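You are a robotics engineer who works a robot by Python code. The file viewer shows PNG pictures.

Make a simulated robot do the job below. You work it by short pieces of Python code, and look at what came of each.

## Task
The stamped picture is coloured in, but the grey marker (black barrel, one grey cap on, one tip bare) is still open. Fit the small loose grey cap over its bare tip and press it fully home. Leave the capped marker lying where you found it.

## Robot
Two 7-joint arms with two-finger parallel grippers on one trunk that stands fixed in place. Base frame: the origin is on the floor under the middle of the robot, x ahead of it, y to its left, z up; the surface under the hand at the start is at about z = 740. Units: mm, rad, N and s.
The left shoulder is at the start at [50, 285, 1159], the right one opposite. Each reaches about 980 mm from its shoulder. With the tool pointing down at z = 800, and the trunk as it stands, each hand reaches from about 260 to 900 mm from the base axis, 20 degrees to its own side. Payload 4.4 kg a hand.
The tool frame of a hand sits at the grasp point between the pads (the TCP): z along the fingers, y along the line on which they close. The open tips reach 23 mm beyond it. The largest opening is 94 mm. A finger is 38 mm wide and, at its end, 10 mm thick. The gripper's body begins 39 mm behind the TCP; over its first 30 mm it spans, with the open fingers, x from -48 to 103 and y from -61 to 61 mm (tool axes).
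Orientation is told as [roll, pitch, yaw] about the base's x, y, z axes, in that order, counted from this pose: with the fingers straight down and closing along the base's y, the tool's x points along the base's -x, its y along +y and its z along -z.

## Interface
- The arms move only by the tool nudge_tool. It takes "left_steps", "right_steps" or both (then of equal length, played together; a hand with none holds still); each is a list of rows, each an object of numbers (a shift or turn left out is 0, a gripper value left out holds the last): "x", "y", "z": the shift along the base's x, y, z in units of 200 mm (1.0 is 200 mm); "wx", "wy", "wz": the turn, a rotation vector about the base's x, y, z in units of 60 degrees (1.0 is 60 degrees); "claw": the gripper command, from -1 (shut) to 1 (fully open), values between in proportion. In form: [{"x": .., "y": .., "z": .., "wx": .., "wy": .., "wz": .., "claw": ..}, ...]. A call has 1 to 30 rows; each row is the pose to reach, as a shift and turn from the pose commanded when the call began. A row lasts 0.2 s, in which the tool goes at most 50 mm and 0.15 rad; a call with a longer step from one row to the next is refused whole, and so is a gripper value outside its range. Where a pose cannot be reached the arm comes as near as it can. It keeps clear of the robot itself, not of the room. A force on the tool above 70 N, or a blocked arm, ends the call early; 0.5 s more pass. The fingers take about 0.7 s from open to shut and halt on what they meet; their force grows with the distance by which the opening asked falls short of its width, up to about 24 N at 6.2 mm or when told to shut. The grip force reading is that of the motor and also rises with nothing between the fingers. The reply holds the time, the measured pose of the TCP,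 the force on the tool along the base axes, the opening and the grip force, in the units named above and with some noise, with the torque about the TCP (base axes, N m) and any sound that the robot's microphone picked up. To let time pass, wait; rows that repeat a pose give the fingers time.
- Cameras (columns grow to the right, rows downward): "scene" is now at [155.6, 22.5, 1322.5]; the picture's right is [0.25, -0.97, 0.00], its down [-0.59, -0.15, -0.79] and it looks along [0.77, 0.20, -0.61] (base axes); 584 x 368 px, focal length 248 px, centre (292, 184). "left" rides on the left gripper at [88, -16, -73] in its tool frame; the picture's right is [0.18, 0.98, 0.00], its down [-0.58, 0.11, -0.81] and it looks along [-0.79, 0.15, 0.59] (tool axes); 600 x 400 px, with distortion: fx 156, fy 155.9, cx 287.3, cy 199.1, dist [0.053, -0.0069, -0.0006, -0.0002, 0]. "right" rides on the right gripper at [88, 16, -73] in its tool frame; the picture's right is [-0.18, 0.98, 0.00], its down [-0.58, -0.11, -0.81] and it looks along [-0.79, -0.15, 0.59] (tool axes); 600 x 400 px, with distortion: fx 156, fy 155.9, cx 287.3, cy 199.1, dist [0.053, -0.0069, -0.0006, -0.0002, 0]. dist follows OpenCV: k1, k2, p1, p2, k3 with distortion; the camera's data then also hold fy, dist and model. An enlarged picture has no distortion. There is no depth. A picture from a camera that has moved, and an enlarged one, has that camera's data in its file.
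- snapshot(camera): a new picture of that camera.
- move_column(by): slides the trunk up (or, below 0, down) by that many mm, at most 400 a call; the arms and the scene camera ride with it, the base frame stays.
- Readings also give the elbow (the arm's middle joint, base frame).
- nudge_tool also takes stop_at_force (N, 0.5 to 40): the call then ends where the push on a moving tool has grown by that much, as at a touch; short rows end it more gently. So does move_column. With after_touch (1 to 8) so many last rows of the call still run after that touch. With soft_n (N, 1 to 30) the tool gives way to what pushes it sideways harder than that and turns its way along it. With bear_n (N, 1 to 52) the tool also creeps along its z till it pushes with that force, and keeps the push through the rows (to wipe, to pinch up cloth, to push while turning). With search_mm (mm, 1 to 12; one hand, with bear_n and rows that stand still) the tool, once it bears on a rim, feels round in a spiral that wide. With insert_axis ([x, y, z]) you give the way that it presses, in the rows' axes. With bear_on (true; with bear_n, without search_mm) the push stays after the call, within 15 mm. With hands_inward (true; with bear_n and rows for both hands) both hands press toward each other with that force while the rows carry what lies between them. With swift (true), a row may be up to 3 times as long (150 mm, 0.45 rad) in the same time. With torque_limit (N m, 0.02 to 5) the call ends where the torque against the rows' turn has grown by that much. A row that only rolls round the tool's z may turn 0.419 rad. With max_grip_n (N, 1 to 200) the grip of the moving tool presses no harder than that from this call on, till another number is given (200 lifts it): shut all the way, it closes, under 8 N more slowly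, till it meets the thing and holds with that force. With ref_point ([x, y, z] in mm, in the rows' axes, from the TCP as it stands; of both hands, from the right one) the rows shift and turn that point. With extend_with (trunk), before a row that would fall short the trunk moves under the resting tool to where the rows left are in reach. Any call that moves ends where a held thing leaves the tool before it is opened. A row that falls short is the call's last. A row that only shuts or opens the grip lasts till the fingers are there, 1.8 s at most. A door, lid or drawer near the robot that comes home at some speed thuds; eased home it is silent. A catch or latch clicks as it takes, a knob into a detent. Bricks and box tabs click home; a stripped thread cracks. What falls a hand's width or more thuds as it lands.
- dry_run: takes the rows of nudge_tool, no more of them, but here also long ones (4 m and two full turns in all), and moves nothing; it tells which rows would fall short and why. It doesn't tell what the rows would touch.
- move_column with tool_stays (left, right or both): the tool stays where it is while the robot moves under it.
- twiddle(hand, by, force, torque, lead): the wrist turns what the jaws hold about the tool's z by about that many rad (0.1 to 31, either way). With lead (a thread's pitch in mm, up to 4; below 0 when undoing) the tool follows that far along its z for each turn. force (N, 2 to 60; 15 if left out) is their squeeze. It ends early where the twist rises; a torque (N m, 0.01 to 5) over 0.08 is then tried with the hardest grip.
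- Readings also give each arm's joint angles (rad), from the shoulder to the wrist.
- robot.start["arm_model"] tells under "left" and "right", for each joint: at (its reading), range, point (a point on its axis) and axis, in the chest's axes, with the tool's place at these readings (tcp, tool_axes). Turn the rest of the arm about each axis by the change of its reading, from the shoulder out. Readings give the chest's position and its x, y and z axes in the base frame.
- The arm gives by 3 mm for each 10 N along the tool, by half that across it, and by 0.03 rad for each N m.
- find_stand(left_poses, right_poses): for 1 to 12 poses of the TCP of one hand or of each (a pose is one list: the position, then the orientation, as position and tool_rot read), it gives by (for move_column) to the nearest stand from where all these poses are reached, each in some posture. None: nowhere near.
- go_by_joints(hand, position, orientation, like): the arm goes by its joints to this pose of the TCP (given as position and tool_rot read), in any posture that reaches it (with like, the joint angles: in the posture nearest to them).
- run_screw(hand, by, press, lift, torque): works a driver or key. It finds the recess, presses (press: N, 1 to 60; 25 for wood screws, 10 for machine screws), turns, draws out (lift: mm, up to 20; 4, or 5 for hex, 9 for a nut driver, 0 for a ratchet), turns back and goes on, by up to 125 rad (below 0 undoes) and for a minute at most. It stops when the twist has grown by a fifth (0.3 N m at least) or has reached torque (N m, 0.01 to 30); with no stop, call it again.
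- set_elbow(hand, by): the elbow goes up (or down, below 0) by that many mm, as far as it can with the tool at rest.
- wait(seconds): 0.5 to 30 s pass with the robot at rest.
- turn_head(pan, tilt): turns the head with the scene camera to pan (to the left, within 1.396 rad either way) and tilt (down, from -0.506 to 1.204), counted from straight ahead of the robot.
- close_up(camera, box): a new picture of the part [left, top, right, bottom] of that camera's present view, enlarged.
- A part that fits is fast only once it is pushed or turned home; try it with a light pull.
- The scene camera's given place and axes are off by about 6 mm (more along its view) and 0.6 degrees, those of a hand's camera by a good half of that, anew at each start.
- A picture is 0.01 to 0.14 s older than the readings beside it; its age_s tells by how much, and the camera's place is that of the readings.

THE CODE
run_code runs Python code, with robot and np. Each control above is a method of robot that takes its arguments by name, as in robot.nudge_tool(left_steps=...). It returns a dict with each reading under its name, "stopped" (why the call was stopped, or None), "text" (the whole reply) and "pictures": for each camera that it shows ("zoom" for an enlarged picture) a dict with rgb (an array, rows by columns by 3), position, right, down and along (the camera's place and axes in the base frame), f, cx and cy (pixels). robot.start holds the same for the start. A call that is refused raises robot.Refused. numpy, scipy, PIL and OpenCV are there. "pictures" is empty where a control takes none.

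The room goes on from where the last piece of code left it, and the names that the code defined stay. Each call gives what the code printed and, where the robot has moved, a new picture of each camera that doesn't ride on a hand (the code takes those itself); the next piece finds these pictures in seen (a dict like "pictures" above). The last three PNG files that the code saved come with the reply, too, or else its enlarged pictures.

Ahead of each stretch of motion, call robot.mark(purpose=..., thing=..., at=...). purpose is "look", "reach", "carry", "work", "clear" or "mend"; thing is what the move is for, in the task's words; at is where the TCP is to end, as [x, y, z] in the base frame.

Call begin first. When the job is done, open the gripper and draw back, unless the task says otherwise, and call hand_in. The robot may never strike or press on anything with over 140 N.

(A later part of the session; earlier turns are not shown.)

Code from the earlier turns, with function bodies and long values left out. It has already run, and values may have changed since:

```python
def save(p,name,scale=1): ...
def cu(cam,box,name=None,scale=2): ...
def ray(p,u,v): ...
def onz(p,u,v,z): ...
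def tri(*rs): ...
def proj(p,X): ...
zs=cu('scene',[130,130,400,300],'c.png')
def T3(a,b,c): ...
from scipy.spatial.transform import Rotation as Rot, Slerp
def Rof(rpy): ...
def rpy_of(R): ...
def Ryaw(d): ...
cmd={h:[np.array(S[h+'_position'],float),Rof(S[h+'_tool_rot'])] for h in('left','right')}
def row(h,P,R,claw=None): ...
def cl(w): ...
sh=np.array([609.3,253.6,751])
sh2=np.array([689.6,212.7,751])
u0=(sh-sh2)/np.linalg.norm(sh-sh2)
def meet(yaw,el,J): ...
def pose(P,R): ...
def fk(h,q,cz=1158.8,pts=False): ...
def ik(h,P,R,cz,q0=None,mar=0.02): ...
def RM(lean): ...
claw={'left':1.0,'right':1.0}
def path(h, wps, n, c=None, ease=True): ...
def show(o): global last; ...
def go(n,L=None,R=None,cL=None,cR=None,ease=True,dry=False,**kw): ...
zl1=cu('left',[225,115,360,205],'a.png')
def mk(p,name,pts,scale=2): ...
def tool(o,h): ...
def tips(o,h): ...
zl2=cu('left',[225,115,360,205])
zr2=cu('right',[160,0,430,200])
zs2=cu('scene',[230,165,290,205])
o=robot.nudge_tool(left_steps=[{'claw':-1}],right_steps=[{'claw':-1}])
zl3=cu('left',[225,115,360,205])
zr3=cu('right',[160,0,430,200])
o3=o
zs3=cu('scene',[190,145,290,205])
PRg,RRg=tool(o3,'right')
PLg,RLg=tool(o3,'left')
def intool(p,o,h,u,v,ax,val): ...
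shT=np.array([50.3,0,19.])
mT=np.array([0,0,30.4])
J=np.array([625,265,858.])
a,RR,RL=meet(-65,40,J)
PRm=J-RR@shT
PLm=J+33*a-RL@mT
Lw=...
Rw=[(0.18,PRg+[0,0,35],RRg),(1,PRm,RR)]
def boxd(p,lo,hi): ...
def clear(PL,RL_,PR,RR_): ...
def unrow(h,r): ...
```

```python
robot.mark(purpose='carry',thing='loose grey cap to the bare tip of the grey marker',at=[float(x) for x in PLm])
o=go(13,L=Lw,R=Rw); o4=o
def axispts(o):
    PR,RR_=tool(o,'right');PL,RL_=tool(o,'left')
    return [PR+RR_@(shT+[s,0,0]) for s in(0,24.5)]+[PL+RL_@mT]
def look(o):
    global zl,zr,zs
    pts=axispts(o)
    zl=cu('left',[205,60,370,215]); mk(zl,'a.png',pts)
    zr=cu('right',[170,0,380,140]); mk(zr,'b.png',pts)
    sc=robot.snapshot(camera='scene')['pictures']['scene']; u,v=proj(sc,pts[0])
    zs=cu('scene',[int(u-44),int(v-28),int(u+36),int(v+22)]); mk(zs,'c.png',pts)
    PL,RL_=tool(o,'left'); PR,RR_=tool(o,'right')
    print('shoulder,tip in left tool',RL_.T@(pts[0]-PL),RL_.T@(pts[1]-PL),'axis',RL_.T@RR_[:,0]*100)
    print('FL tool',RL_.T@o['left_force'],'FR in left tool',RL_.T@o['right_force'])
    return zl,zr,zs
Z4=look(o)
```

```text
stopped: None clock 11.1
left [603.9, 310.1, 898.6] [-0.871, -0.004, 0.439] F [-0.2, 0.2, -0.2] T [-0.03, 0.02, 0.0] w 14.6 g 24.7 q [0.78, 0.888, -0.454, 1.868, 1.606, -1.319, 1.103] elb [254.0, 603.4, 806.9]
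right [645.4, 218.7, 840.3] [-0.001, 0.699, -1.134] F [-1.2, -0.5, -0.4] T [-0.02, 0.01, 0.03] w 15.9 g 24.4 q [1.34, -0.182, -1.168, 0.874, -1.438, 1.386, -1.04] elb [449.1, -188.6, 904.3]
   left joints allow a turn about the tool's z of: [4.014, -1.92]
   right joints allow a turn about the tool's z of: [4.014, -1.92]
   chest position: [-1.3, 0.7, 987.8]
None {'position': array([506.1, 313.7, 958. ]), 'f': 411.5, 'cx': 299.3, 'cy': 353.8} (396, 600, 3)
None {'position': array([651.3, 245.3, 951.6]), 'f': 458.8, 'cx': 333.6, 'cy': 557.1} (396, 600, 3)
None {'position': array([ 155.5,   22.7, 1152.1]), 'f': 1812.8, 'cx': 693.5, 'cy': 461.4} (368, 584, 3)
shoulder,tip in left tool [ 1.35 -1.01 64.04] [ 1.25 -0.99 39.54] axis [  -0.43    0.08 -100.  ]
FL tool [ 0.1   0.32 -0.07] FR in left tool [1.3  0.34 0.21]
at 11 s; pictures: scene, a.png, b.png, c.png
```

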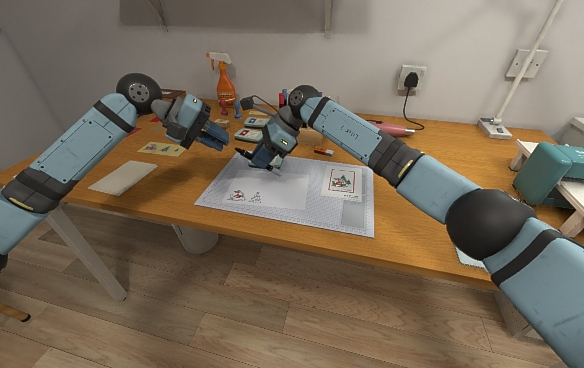

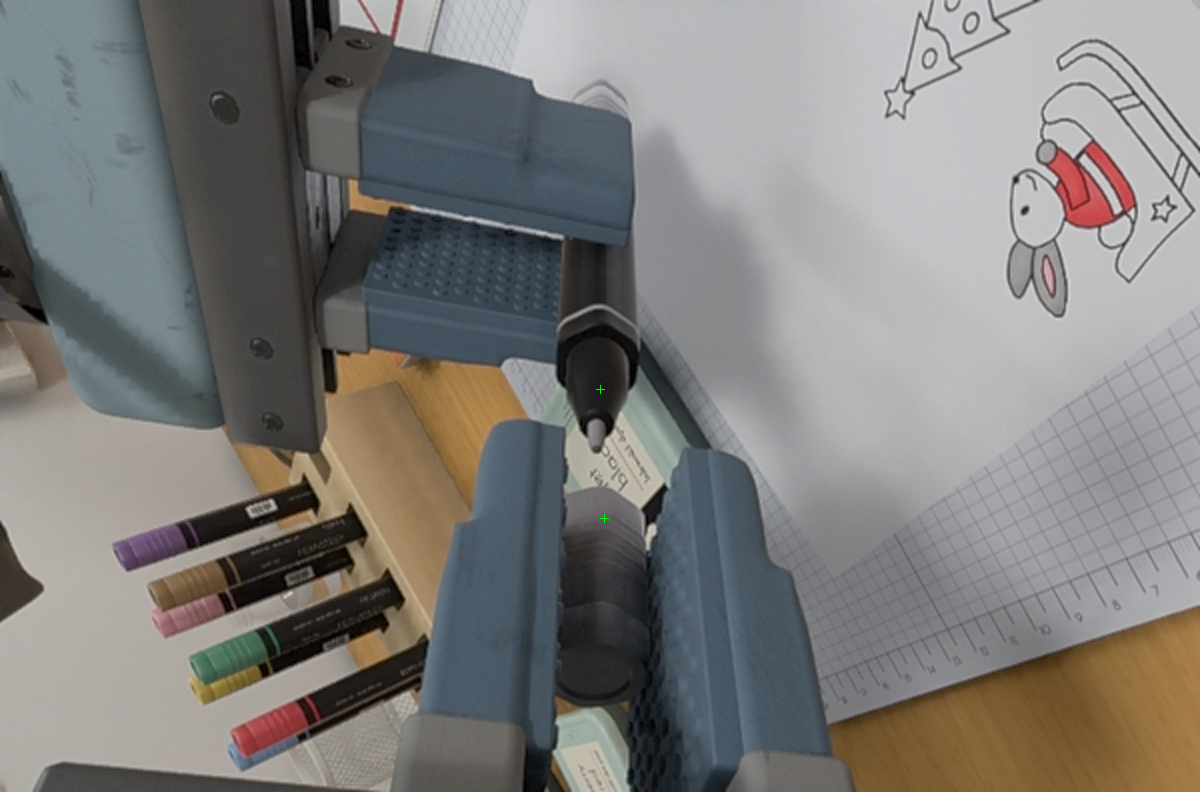

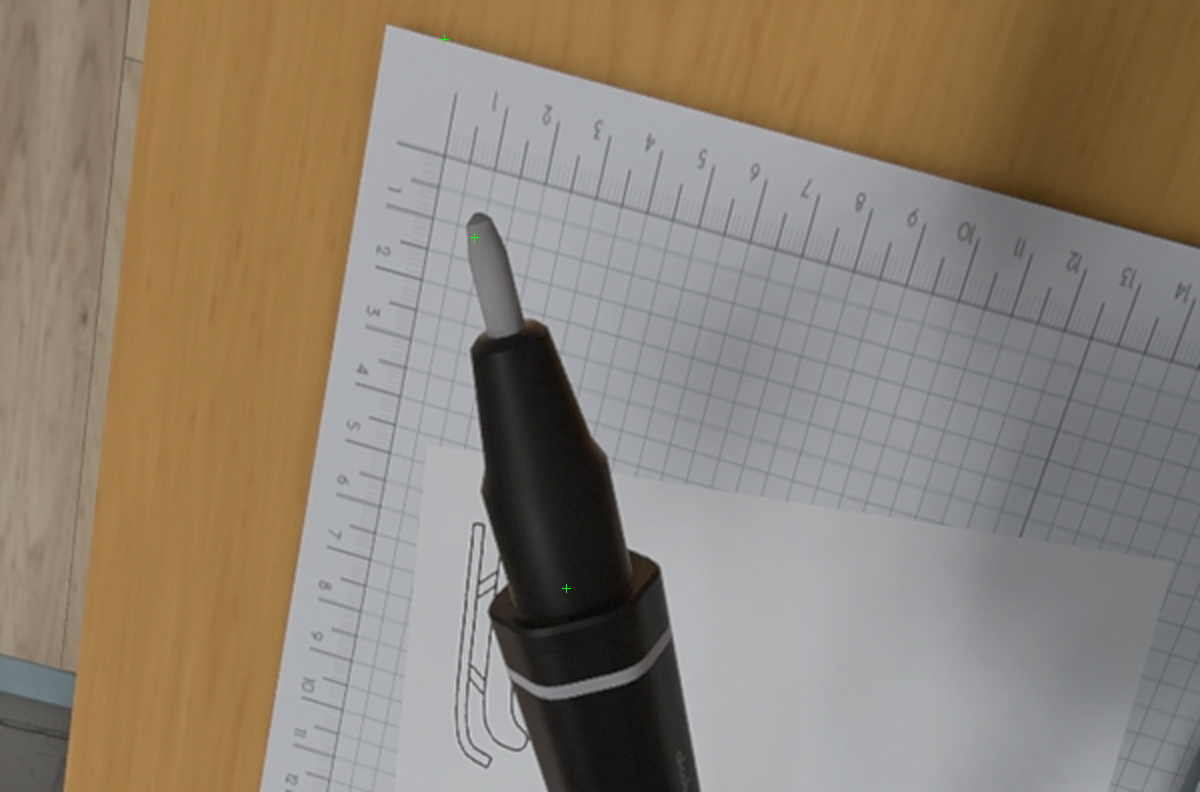

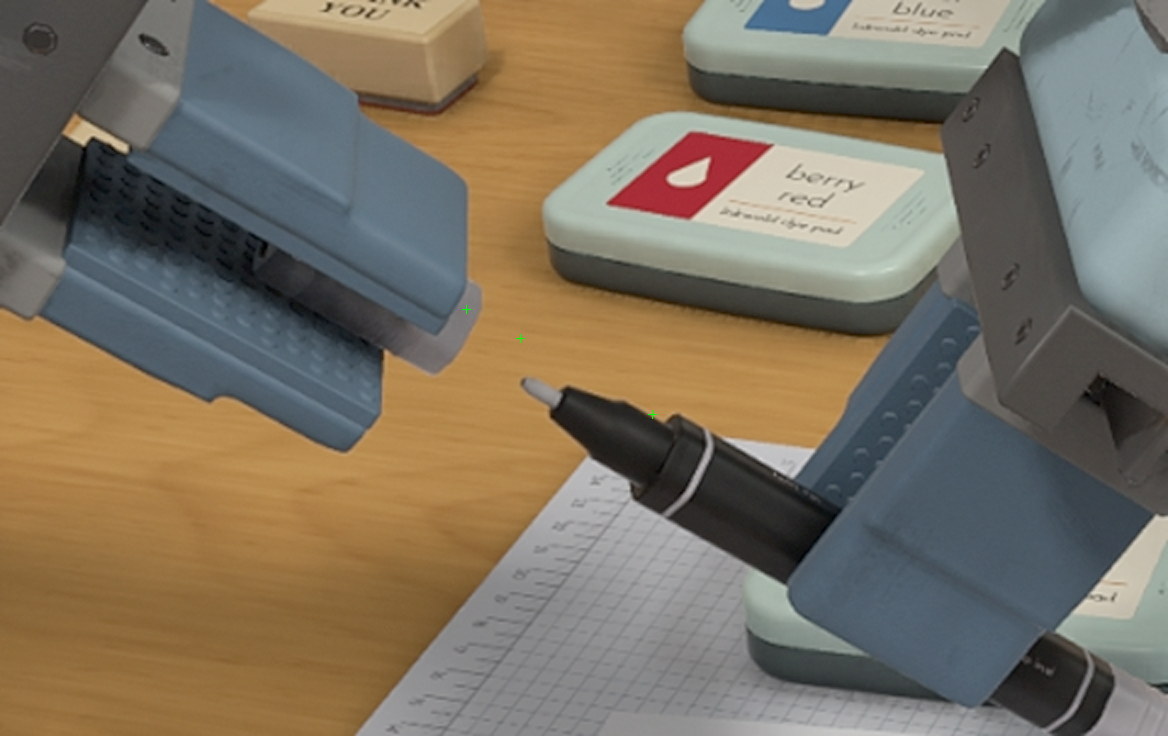

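```python
print('tip R',intool(zr,o4,'right',478,213,2,19),'sh',intool(zr,o4,'right',575,585,2,19))
zl4=cu('left',[237,105,337,205]); mk(zl4,'a.png',[])
zs4=cu('scene',[212,136,260,168]); mk(zs4,'b.png',[])
zr4=cu('right',[160,0,430,200]); mk(zr4,'c.png',[])
```

```text
tip R [75.92  0.74 19.  ] sh [50.39  0.87 19.  ]
None {'position': array([506.1, 313.7, 958. ]), 'f': 628.1, 'cx': 301.0, 'cy': 371.9} (396, 600, 3)
None {'position': array([ 155.5,   22.7, 1152.1]), 'f': 2855.7, 'cx': 936.0, 'cy': 552.0} (368, 584, 3)
None {'position': array([651.3, 245.3, 951.6]), 'f': 328.2, 'cx': 285.1, 'cy': 393.7} (396, 600, 3)
at 11 s; pictures: a.png, b.png, c.png
```

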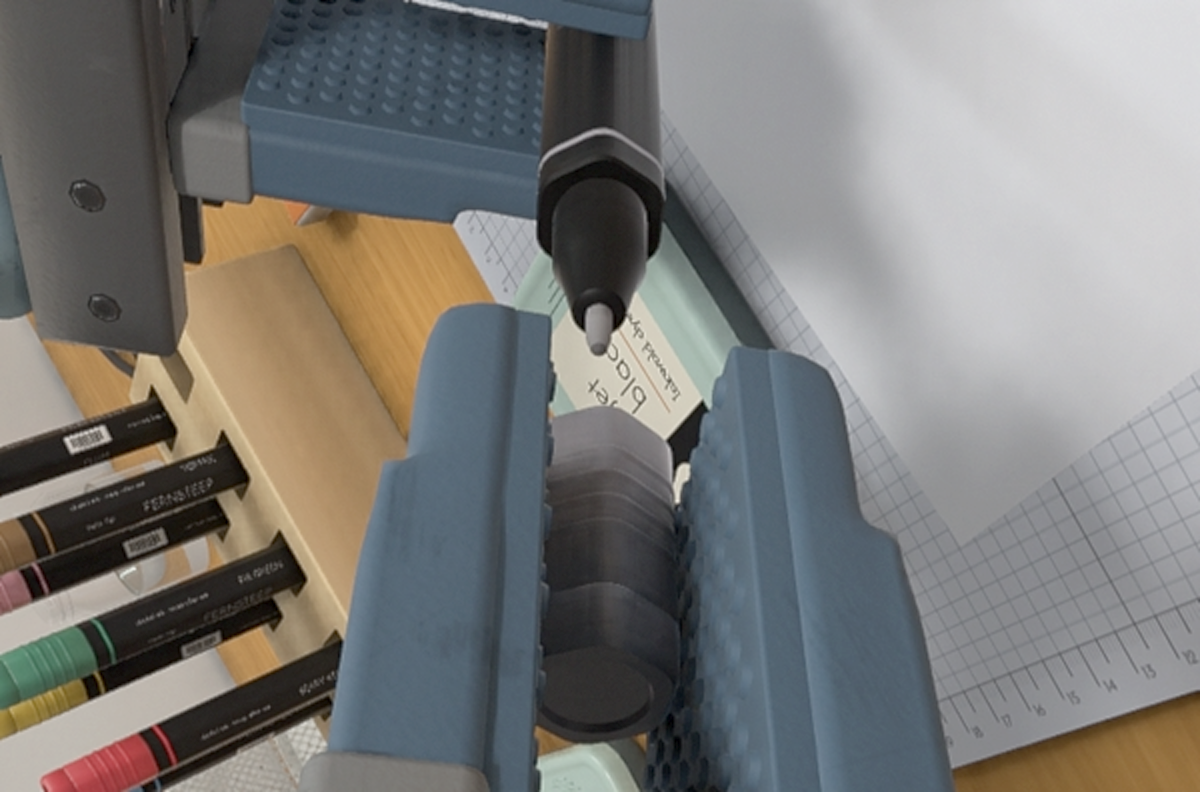

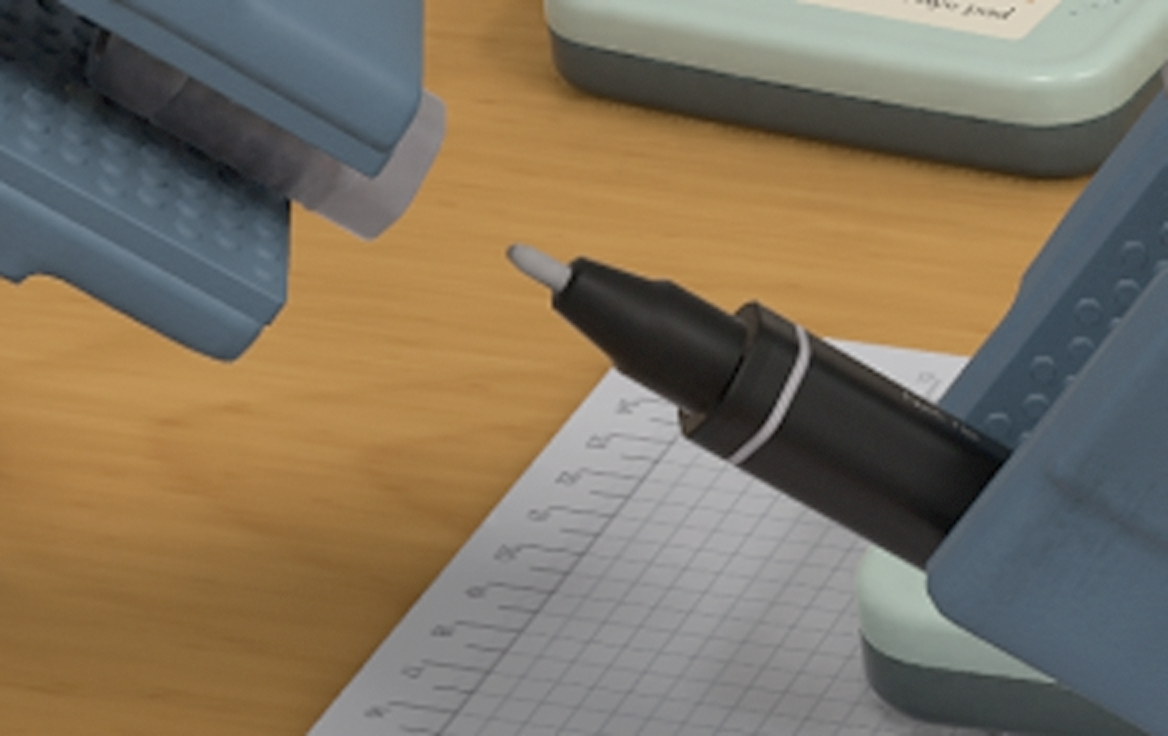

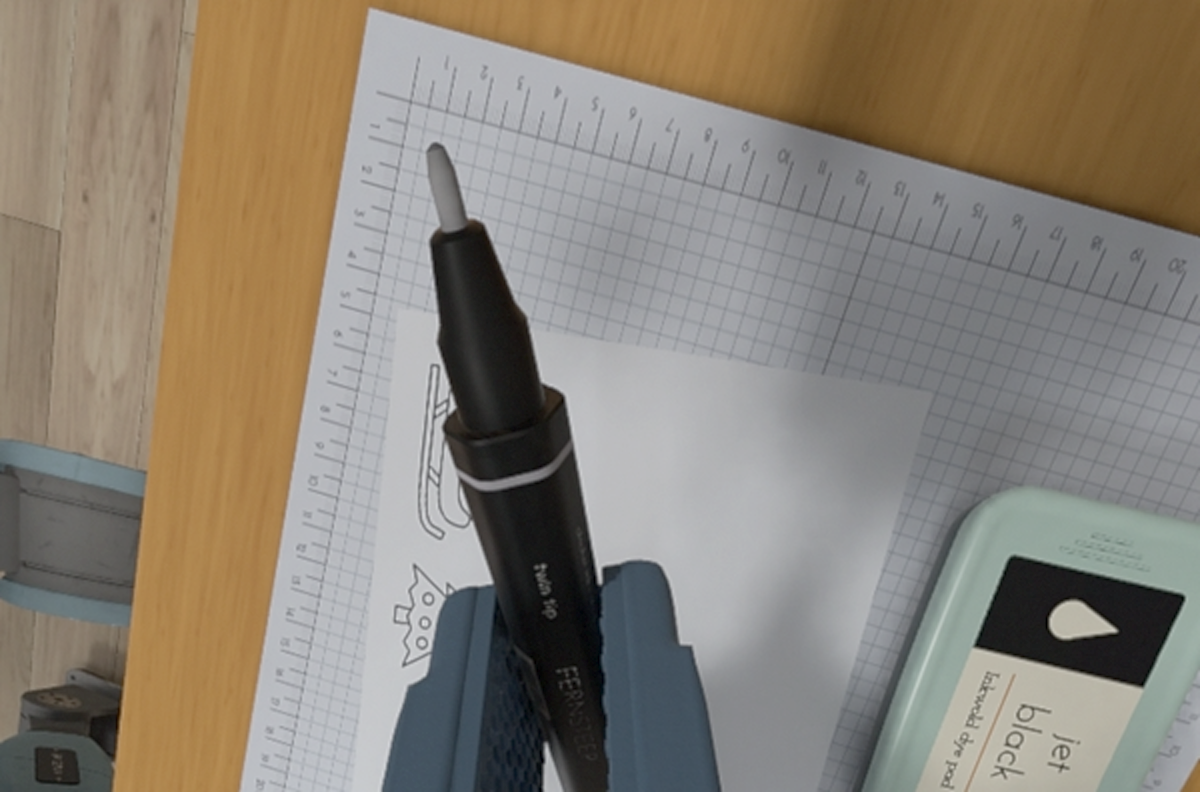

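```python
PL,RLm=tool(o4,'left'); PR,RRm=tool(o4,'right')
def r2(p,u,v): return ray(p,u/2-.25,v/2-.25)
toL=lambda X:RLm.T@(X-PL)
print('cam in tool now',toL(zl4['position']),'at grasp',RLg.T@(zl3['position']-PLg), RLm.T@zl4['along']*100,RLg.T@zl3['along']*100)
print('Rcam in tool now',RRm.T@(zr4['position']-PR),'at grasp',RRg.T@(zr3['position']-PRg), RRm.T@zr4['along']*100,RRg.T@zr3['along']*100)
def camR(p): return np.c_[p['right'],p['down'],p['along']]
# cap in left camera frame from the grasp picture
top,_=tri(r2(zl1,555,372),r2(zl2,559,681)); print('cap top by 2 left views',top,_)
top=onz(zl3,546/2-.25,680/2-.25,773); cor=onz(zl3,560/2-.25,364/2-.25,740); print(top,cor)
capC=[camR(zl3).T@(np.array([top[0],top[1],z])-zl3['position']) for z in(773,740)]
capW=[zl4['position']+camR(zl4)@c for c in capC]; print('cap top, mouth in L',[toL(x) for x in capW])
t1=tri(r2(zl4,598,350),r2(zr4,435,144)); s1=tri(r2(zl4,601,219),r2(zr4,505,404))
print('L+R tip',toL(t1[0]),t1[1],'sh',toL(s1[0]),s1[1])
off=np.array([404,168])/2-proj(zs4,capW[1]); print(off)
for nm,a_,b_ in(('tip',(598,350),(510,250)),('sh',(601,219),(719,366))):
    t=tri(r2(zl4,*a_),ray(zs4,*(np.array(b_)/2-off))); print('L+S',nm,toL(t[0]),t[1])
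for X in (t1[0],s1[0]): print((proj(zs4,X)+off)*2)
```

```text
cam in tool now [ 86.76 -16.83 -72.77] at grasp [ 87.55 -15.21 -72.85] [-79.12  14.73  59.35] [-79.28  14.85  59.11]
Rcam in tool now [ 88.16  16.53 -71.31] at grasp [ 86.82  15.77 -73.62] [-79.43 -14.78  58.93] [-79.21 -14.94  59.19]
cap top by 2 left views [698.16 420.28 769.66] [0.4342094623751696, 0.43420946237507735]
[694.09 418.81 773.  ] [688.68 418.95 740.  ]
cap top, mouth in L [array([ 0.51, -1.54, -2.26]), array([ 0.47, -1.63, 30.74])]
L+R tip [ 2.53 -1.58 40.01] [2.5653557184060394, 2.5653557184060145] sh [ 2.57 -0.98 65.16] [2.7362512148307405, 2.7362512148306863]
[-13.92  19.63]
L+S tip [ 3.71 -1.58 43.03] [0.445135838369108, 0.445135838369022]
L+S sh [ 4.27 -1.8  67.38] [0.05356540518331158, 0.05356540518335933]
[484.83 224.92]
[695.6  352.39]
at 11 s; pictures: none, as the robot has not moved
```

```python
T=cmd['left'][0]+RL@[2.4,0,14]
robot.mark(purpose='carry',thing='loose grey cap over the bare tip',at=[float(x) for x in T])
o=go(3,L=[(1,T,RL)],ease=False,stop_at_force=4); o5=o
Z5=look(o)
zl5=cu('left',[237,105,337,205]); mk(zl5,'a.png',[])
zs5=cu('scene',[212,136,260,168]); mk(zs5,'c.png',[])
```

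```text
stopped: None clock 12.2
left [606.9, 298.6, 890.7] [-0.871, -0.004, 0.439] F [-0.6, -0.6, -0.4] T [0.0, 0.0, -0.01] w 14.6 g 23.7 q [0.778, 0.869, -0.471, 1.868, 1.58, -1.307, 1.11] elb [260.9, 601.0, 800.2]
right [645.6, 218.5, 840.2] [0.0, 0.695, -1.134] F [0.1, 0.3, -0.2] T [0.01, -0.01, -0.01] w 15.9 g 23.8 q [1.34, -0.183, -1.169, 0.874, -1.438, 1.386, -1.04] elb [449.1, -188.6, 904.3]
   left joints allow a turn about the tool's z of: [4.014, -1.745]
   chest position: [-1.2, 0.6, 987.8]
None {'position': array([508.8, 303.9, 948.9]), 'f': 411.5, 'cx': 299.3, 'cy': 353.8} (396, 600, 3)
None {'position': array([651.4, 245.3, 951.5]), 'f': 458.8, 'cx': 333.6, 'cy': 557.1} (396, 600, 3)
None {'position': array([ 155.6,   22.6, 1152.1]), 'f': 1812.8, 'cx': 693.5, 'cy': 461.4} (368, 584, 3)
shoulder,tip in left tool [-0.97  0.58 50.37] [-1.07  0.7  25.87] axis [  -0.43    0.48 -100.  ]
FL tool [0.8  0.12 0.48] FR in left tool [-0.22  0.3  -0.05]
None {'position': array([508.8, 303.9, 948.9]), 'f': 628.1, 'cx': 301.0, 'cy': 371.9} (396, 600, 3)
None {'position': array([ 155.6,   22.6, 1152.1]), 'f': 2855.7, 'cx': 936.0, 'cy': 552.0} (368, 584, 3)
at 12 s; pictures: scene, b.png, a.png, c.png
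```

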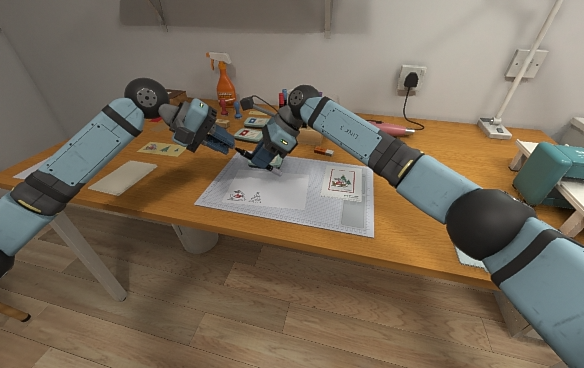

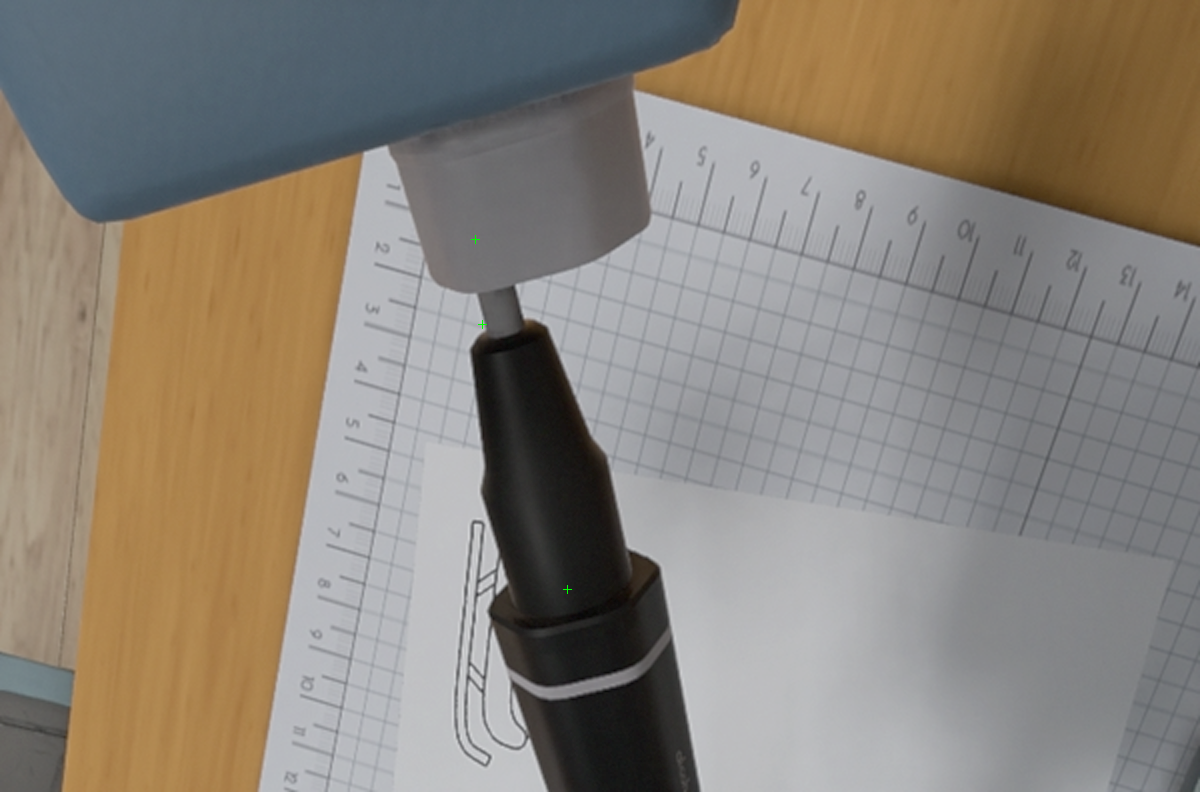

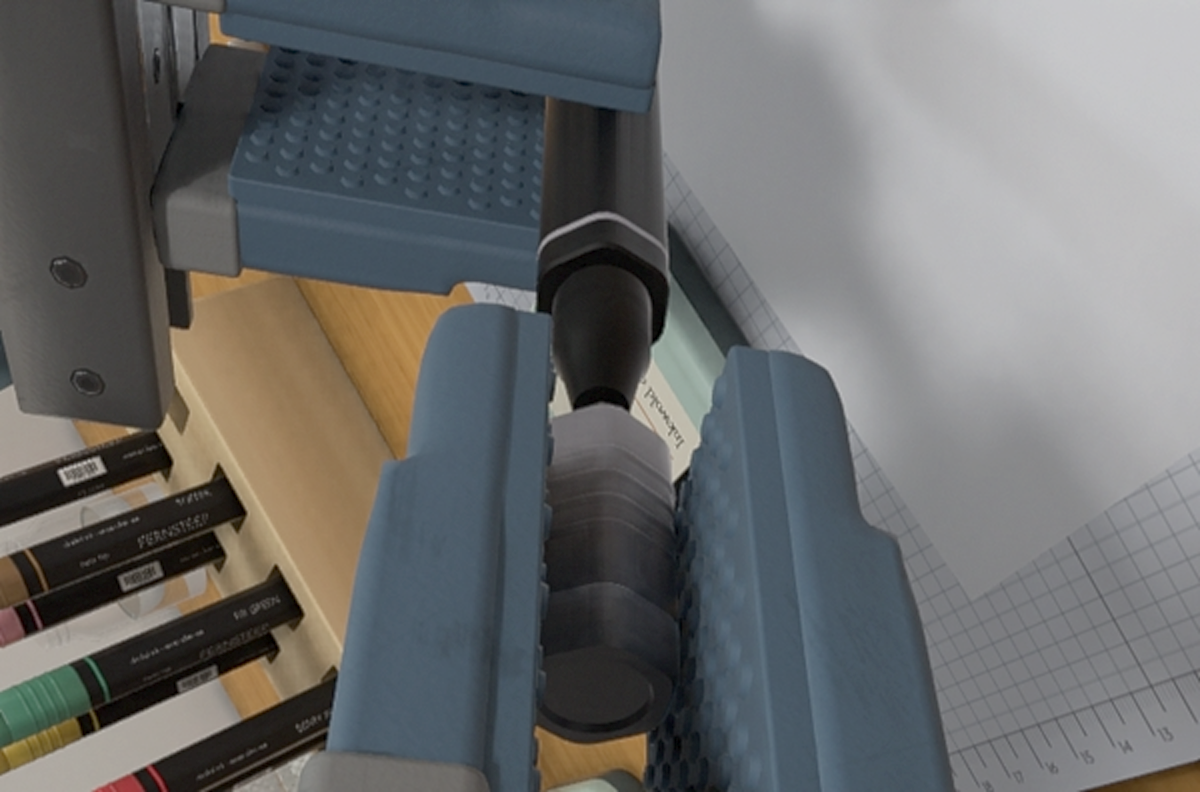

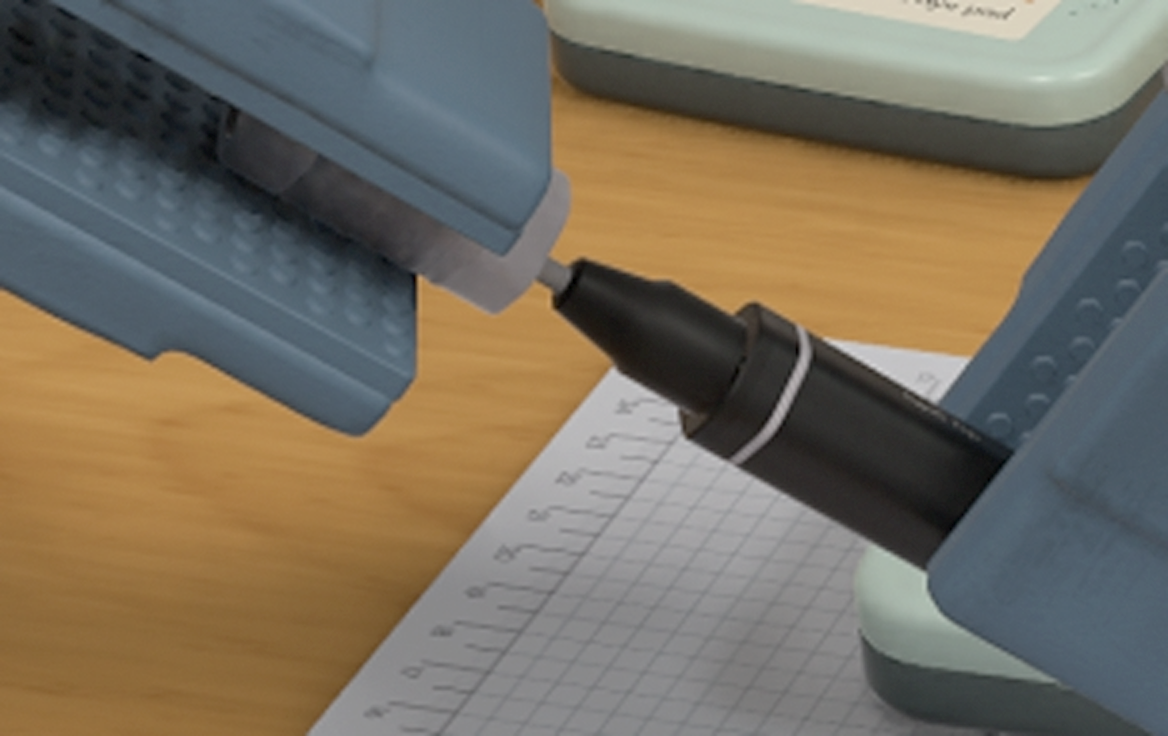

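```python
PL,RLm=tool(o5,'left'); PR,RRm=tool(o5,'right'); zr5=Z5[1]
zr5b=cu('right',[225,0,325,110]); mk(zr5b,'a.png',[])
for nm,(u,v) in dict(mL=(431,277),mR=(651,214),bL=(490,608),bR=(660,568),ribL=(398,170),ribR=(634,90),b2L=(540,790),b2R=(699,790),nib=(505,335),fL=(120,219),fR=(690,52),f2=(0,72),f3=(68,197)).items():
    print(nm,intool(zr5,o5,'right',u,v,2,19.5))
capW=[zl5['position']+camR(zl5)@c for c in capC]
print([proj(zl5,x)*2+.5 for x in capW],[proj(zl5,capW[1]+RLm[:,2]*s)*2+.5 for s in(6,12,22,30,40)])
print('px per mm y',(proj(zl5,capW[1]+RLm[:,1])-proj(zl5,capW[1]))*2,'x',(proj(zl5,capW[1]+RLm[:,0])-proj(zl5,capW[1]))*2)
A=[];b=[]
for p,m,s in((zl5,proj(zl5,capW[1])*2+.5,(603,307)),(zr5,(541,245.5),(575,588)),(zs5,(530,244),(719,366))):
    # rays to mouth and shoulder, the mouth's range taken from the estimate
    o_,dm=r2(p,*m); _,ds=r2(p,*s); M=o_+dm*np.linalg.norm(capW[1]-o_)
    Pm=np.eye(3)-np.outer(ds,ds); A.append(Pm@RLm); b.append(-Pm@(M-o_))
x,res,_,_=np.linalg.lstsq(np.vstack(A),np.hstack(b),rcond=None); print('shoulder - mouth in left tool',x,res)
for i,j in((0,1),(0,2),(1,2)): print(i,j,np.linalg.lstsq(np.vstack([A[i],A[j]]),np.hstack([b[i],b[j]]),rcond=None)[:2])
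```

```text
None {'position': array([651.4, 245.3, 951.5]), 'f': 616.5, 'cx': 347.0, 'cy': 739.5} (396, 600, 3)
mL [73.32 -4.07 19.5 ]
mR [73.63 12.75 19.5 ]
bL [49.75 -7.78 19.5 ]
bR [50.26  8.88 19.5 ]
ribL [79.05 -4.15 19.5 ]
ribR [79.68 12.83 19.5 ]
b2L [29.76 -8.92 19.5 ]
b2R [26.44  8.75 19.5 ]
nib [69.05  0.26 19.5 ]
fL [ 80.4  -24.83  19.5 ]
fR [80.63 16.76 19.5 ]
f2 [ 88.12 -27.98  19.5 ]
f3 [ 82.09 -27.71  19.5 ]
[array([594.33, 690.94]), array([595.3 , 446.24])] [array([595.61, 409.27]), array([595.91, 374.19]), array([596.37, 319.55]), array([596.71, 278.96]), array([597.11, 231.69])]
px per mm y [9.36 1.38] x [ 1.71 -7.38]
shoulder - mouth in left tool [ 2.89 -0.03 22.46] [3.76]
0 1 (array([ 2.86, -0.06, 22.64]), array([3.66]))
0 2 (array([ 1.37,  0.64, 22.7 ]), array([0.03]))
1 2 (array([ 3.73, -0.58, 22.61]), array([1.]))
at 12 s; pictures: a.png
```

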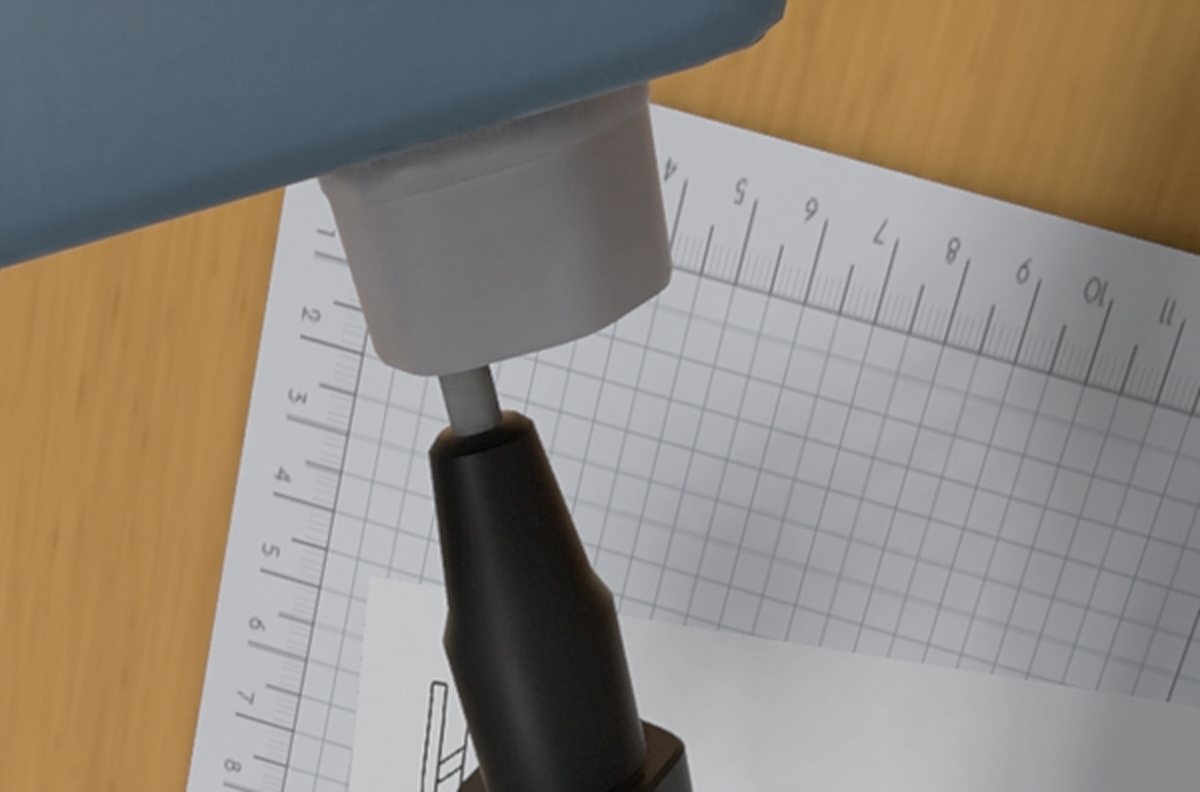

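```python
P0=cmd['left'][0].copy(); T=P0+RL@[3.8,-0.2,10.5]
robot.mark(purpose='carry',thing='loose grey cap over the bare tip',at=[float(x) for x in T])
o=go(3,L=[(0.34,P0+RL@[2.6,-0.1,2.5],RL),(1,T,RL)],ease=False,stop_at_force=4); o6=o
def look2(o):
    Z=look(o)
    a_=cu('left',[237,105,337,205]); mk(a_,'a.png',[])
    c_=cu('scene',[212,136,260,168]); mk(c_,'c.png',[])
    return a_,Z[1],c_
Z6=look2(o)
```

```text
stopped: None clock 13.2
left [606.5, 289.3, 882.5] [-0.872, -0.004, 0.436] F [0.0, -0.3, -0.4] T [0.02, -0.02, 0.04] w 14.6 g 24.0 q [0.771, 0.857, -0.483, 1.878, 1.56, -1.295, 1.122] elb [259.8, 596.4, 801.0]
right [645.6, 218.5, 840.2] [0.0, 0.695, -1.134] F [0.7, -0.6, -0.2] T [0.02, 0.01, 0.03] w 15.9 g 24.0 q [1.34, -0.183, -1.169, 0.874, -1.438, 1.386, -1.04] elb [449.1, -188.6, 904.3]
   left joints allow a turn about the tool's z of: [4.014, -1.745]
   chest position: [-1.2, 0.6, 987.7]
None {'position': array([507.5, 293.1, 942.9]), 'f': 411.5, 'cx': 299.3, 'cy': 353.8} (396, 600, 3)
None {'position': array([651.4, 245.3, 951.5]), 'f': 458.8, 'cx': 333.6, 'cy': 557.1} (396, 600, 3)
None {'position': array([ 155.6,   22.6, 1152.1]), 'f': 1812.8, 'cx': 693.5, 'cy': 461.4} (368, 584, 3)
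shoulder,tip in left tool [-5.4  -0.31 38.77] [-5.45 -0.22 14.28] axis [  -0.19    0.38 -100.  ]
FL tool [0.13 0.13 0.47] FR in left tool [-0.38 -0.39  0.77]
None {'position': array([507.5, 293.1, 942.9]), 'f': 628.1, 'cx': 301.0, 'cy': 371.9} (396, 600, 3)
None {'position': array([ 155.6,   22.6, 1152.1]), 'f': 2855.7, 'cx': 936.0, 'cy': 552.0} (368, 584, 3)
at 13 s; pictures: scene, b.png, a.png, c.png
```

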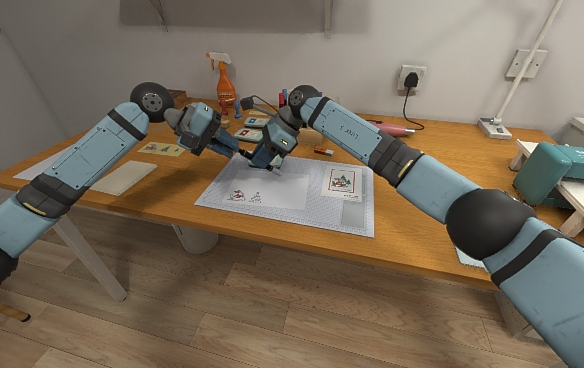

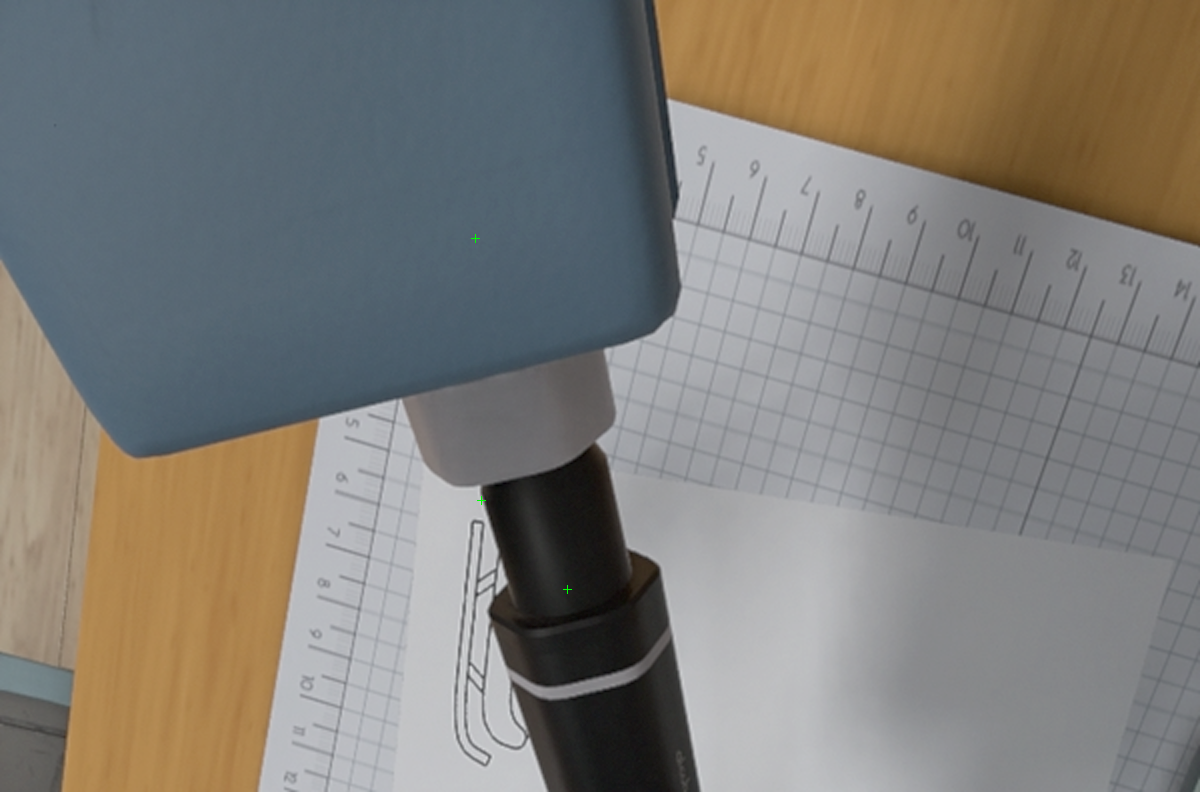

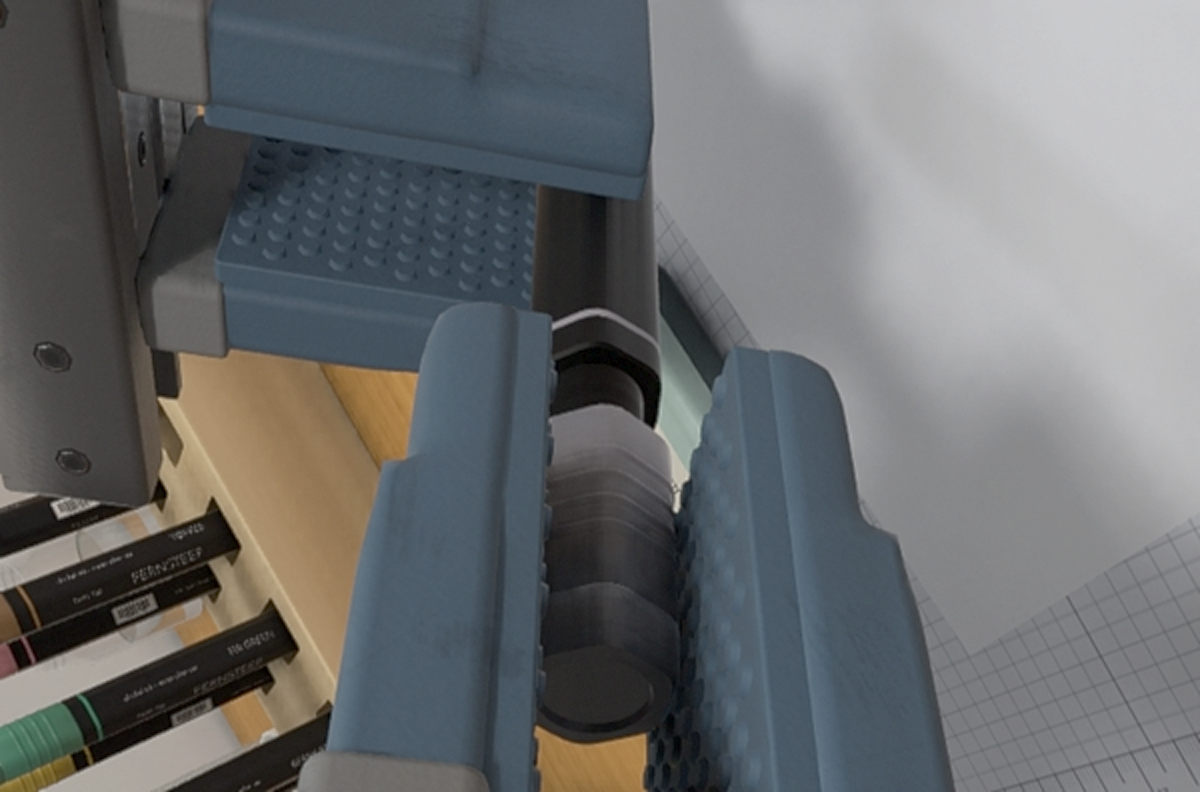

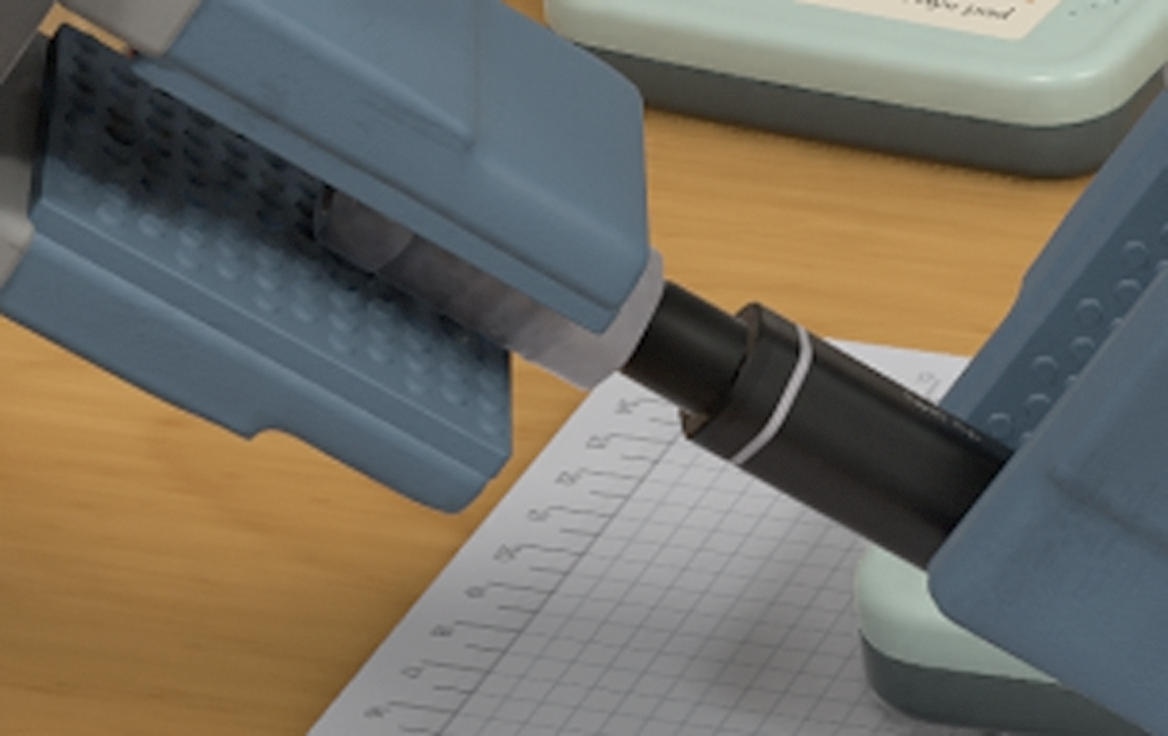

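```python
P0=cmd['left'][0].copy(); T=P0+RL@[-1.5,-0.6,12]
robot.mark(purpose='work',thing='press the grey cap onto the marker',at=[float(x) for x in T])
o=go(5,L=[(0.2,P0+RL@[-1.4,-0.55,0.6],RL),(1,T,RL)],ease=False,stop_at_force=8); o7=o
Z7=look2(o)
```

```text
stopped: stopped in row 5 (left hand): the force on the tool changed by as much as was asked; the commanded pose now lies on the row's line, as far along as the tool got clock 14.9
left [611.6, 286.4, 880.5] [-0.871, -0.004, 0.437] F [-0.9, -0.5, -0.7] T [0.04, -0.02, 0.0] w 14.6 g 24.1 q [0.778, 0.845, -0.492, 1.864, 1.552, -1.295, 1.119] elb [262.2, 591.4, 794.1]
right [646.8, 217.5, 839.9] [-0.001, 0.69, -1.14] F [0.3, 0.3, -0.3] T [0.02, 0.04, -0.07] w 15.9 g 23.5 q [1.342, -0.182, -1.171, 0.871, -1.44, 1.388, -1.04] elb [451.5, -191.1, 903.5]
   left joints allow a turn about the tool's z of: [4.014, -2.094]
   chest position: [-1.1, 0.6, 987.7]
   stopped in row 5 (left hand): the force on the tool changed by as much as was asked; the commanded pose now lies on the row's line, as far along as the tool got
None {'position': array([513.6, 291.3, 939.5]), 'f': 411.5, 'cx': 299.3, 'cy': 353.8} (396, 600, 3)
None {'position': array([653.9, 244. , 951.7]), 'f': 458.8, 'cx': 333.6, 'cy': 557.1} (396, 600, 3)
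None {'position': array([ 155.7,   22.5, 1152.1]), 'f': 1812.8, 'cx': 686.2, 'cy': 461.4} (368, 584, 3)
shoulder,tip in left tool [-2.94  0.76 35.2 ] [-3.12  1.   10.7 ] axis [ -0.73   0.98 -99.99]
FL tool [1.03 0.49 0.5 ] FR in left tool [-0.4   0.32  0.08]
None {'position': array([513.6, 291.3, 939.5]), 'f': 628.1, 'cx': 301.0, 'cy': 371.9} (396, 600, 3)
None {'position': array([ 155.7,   22.5, 1152.1]), 'f': 2855.7, 'cx': 936.0, 'cy': 552.0} (368, 584, 3)
at 15 s; pictures: scene, b.png, a.png, c.png
```

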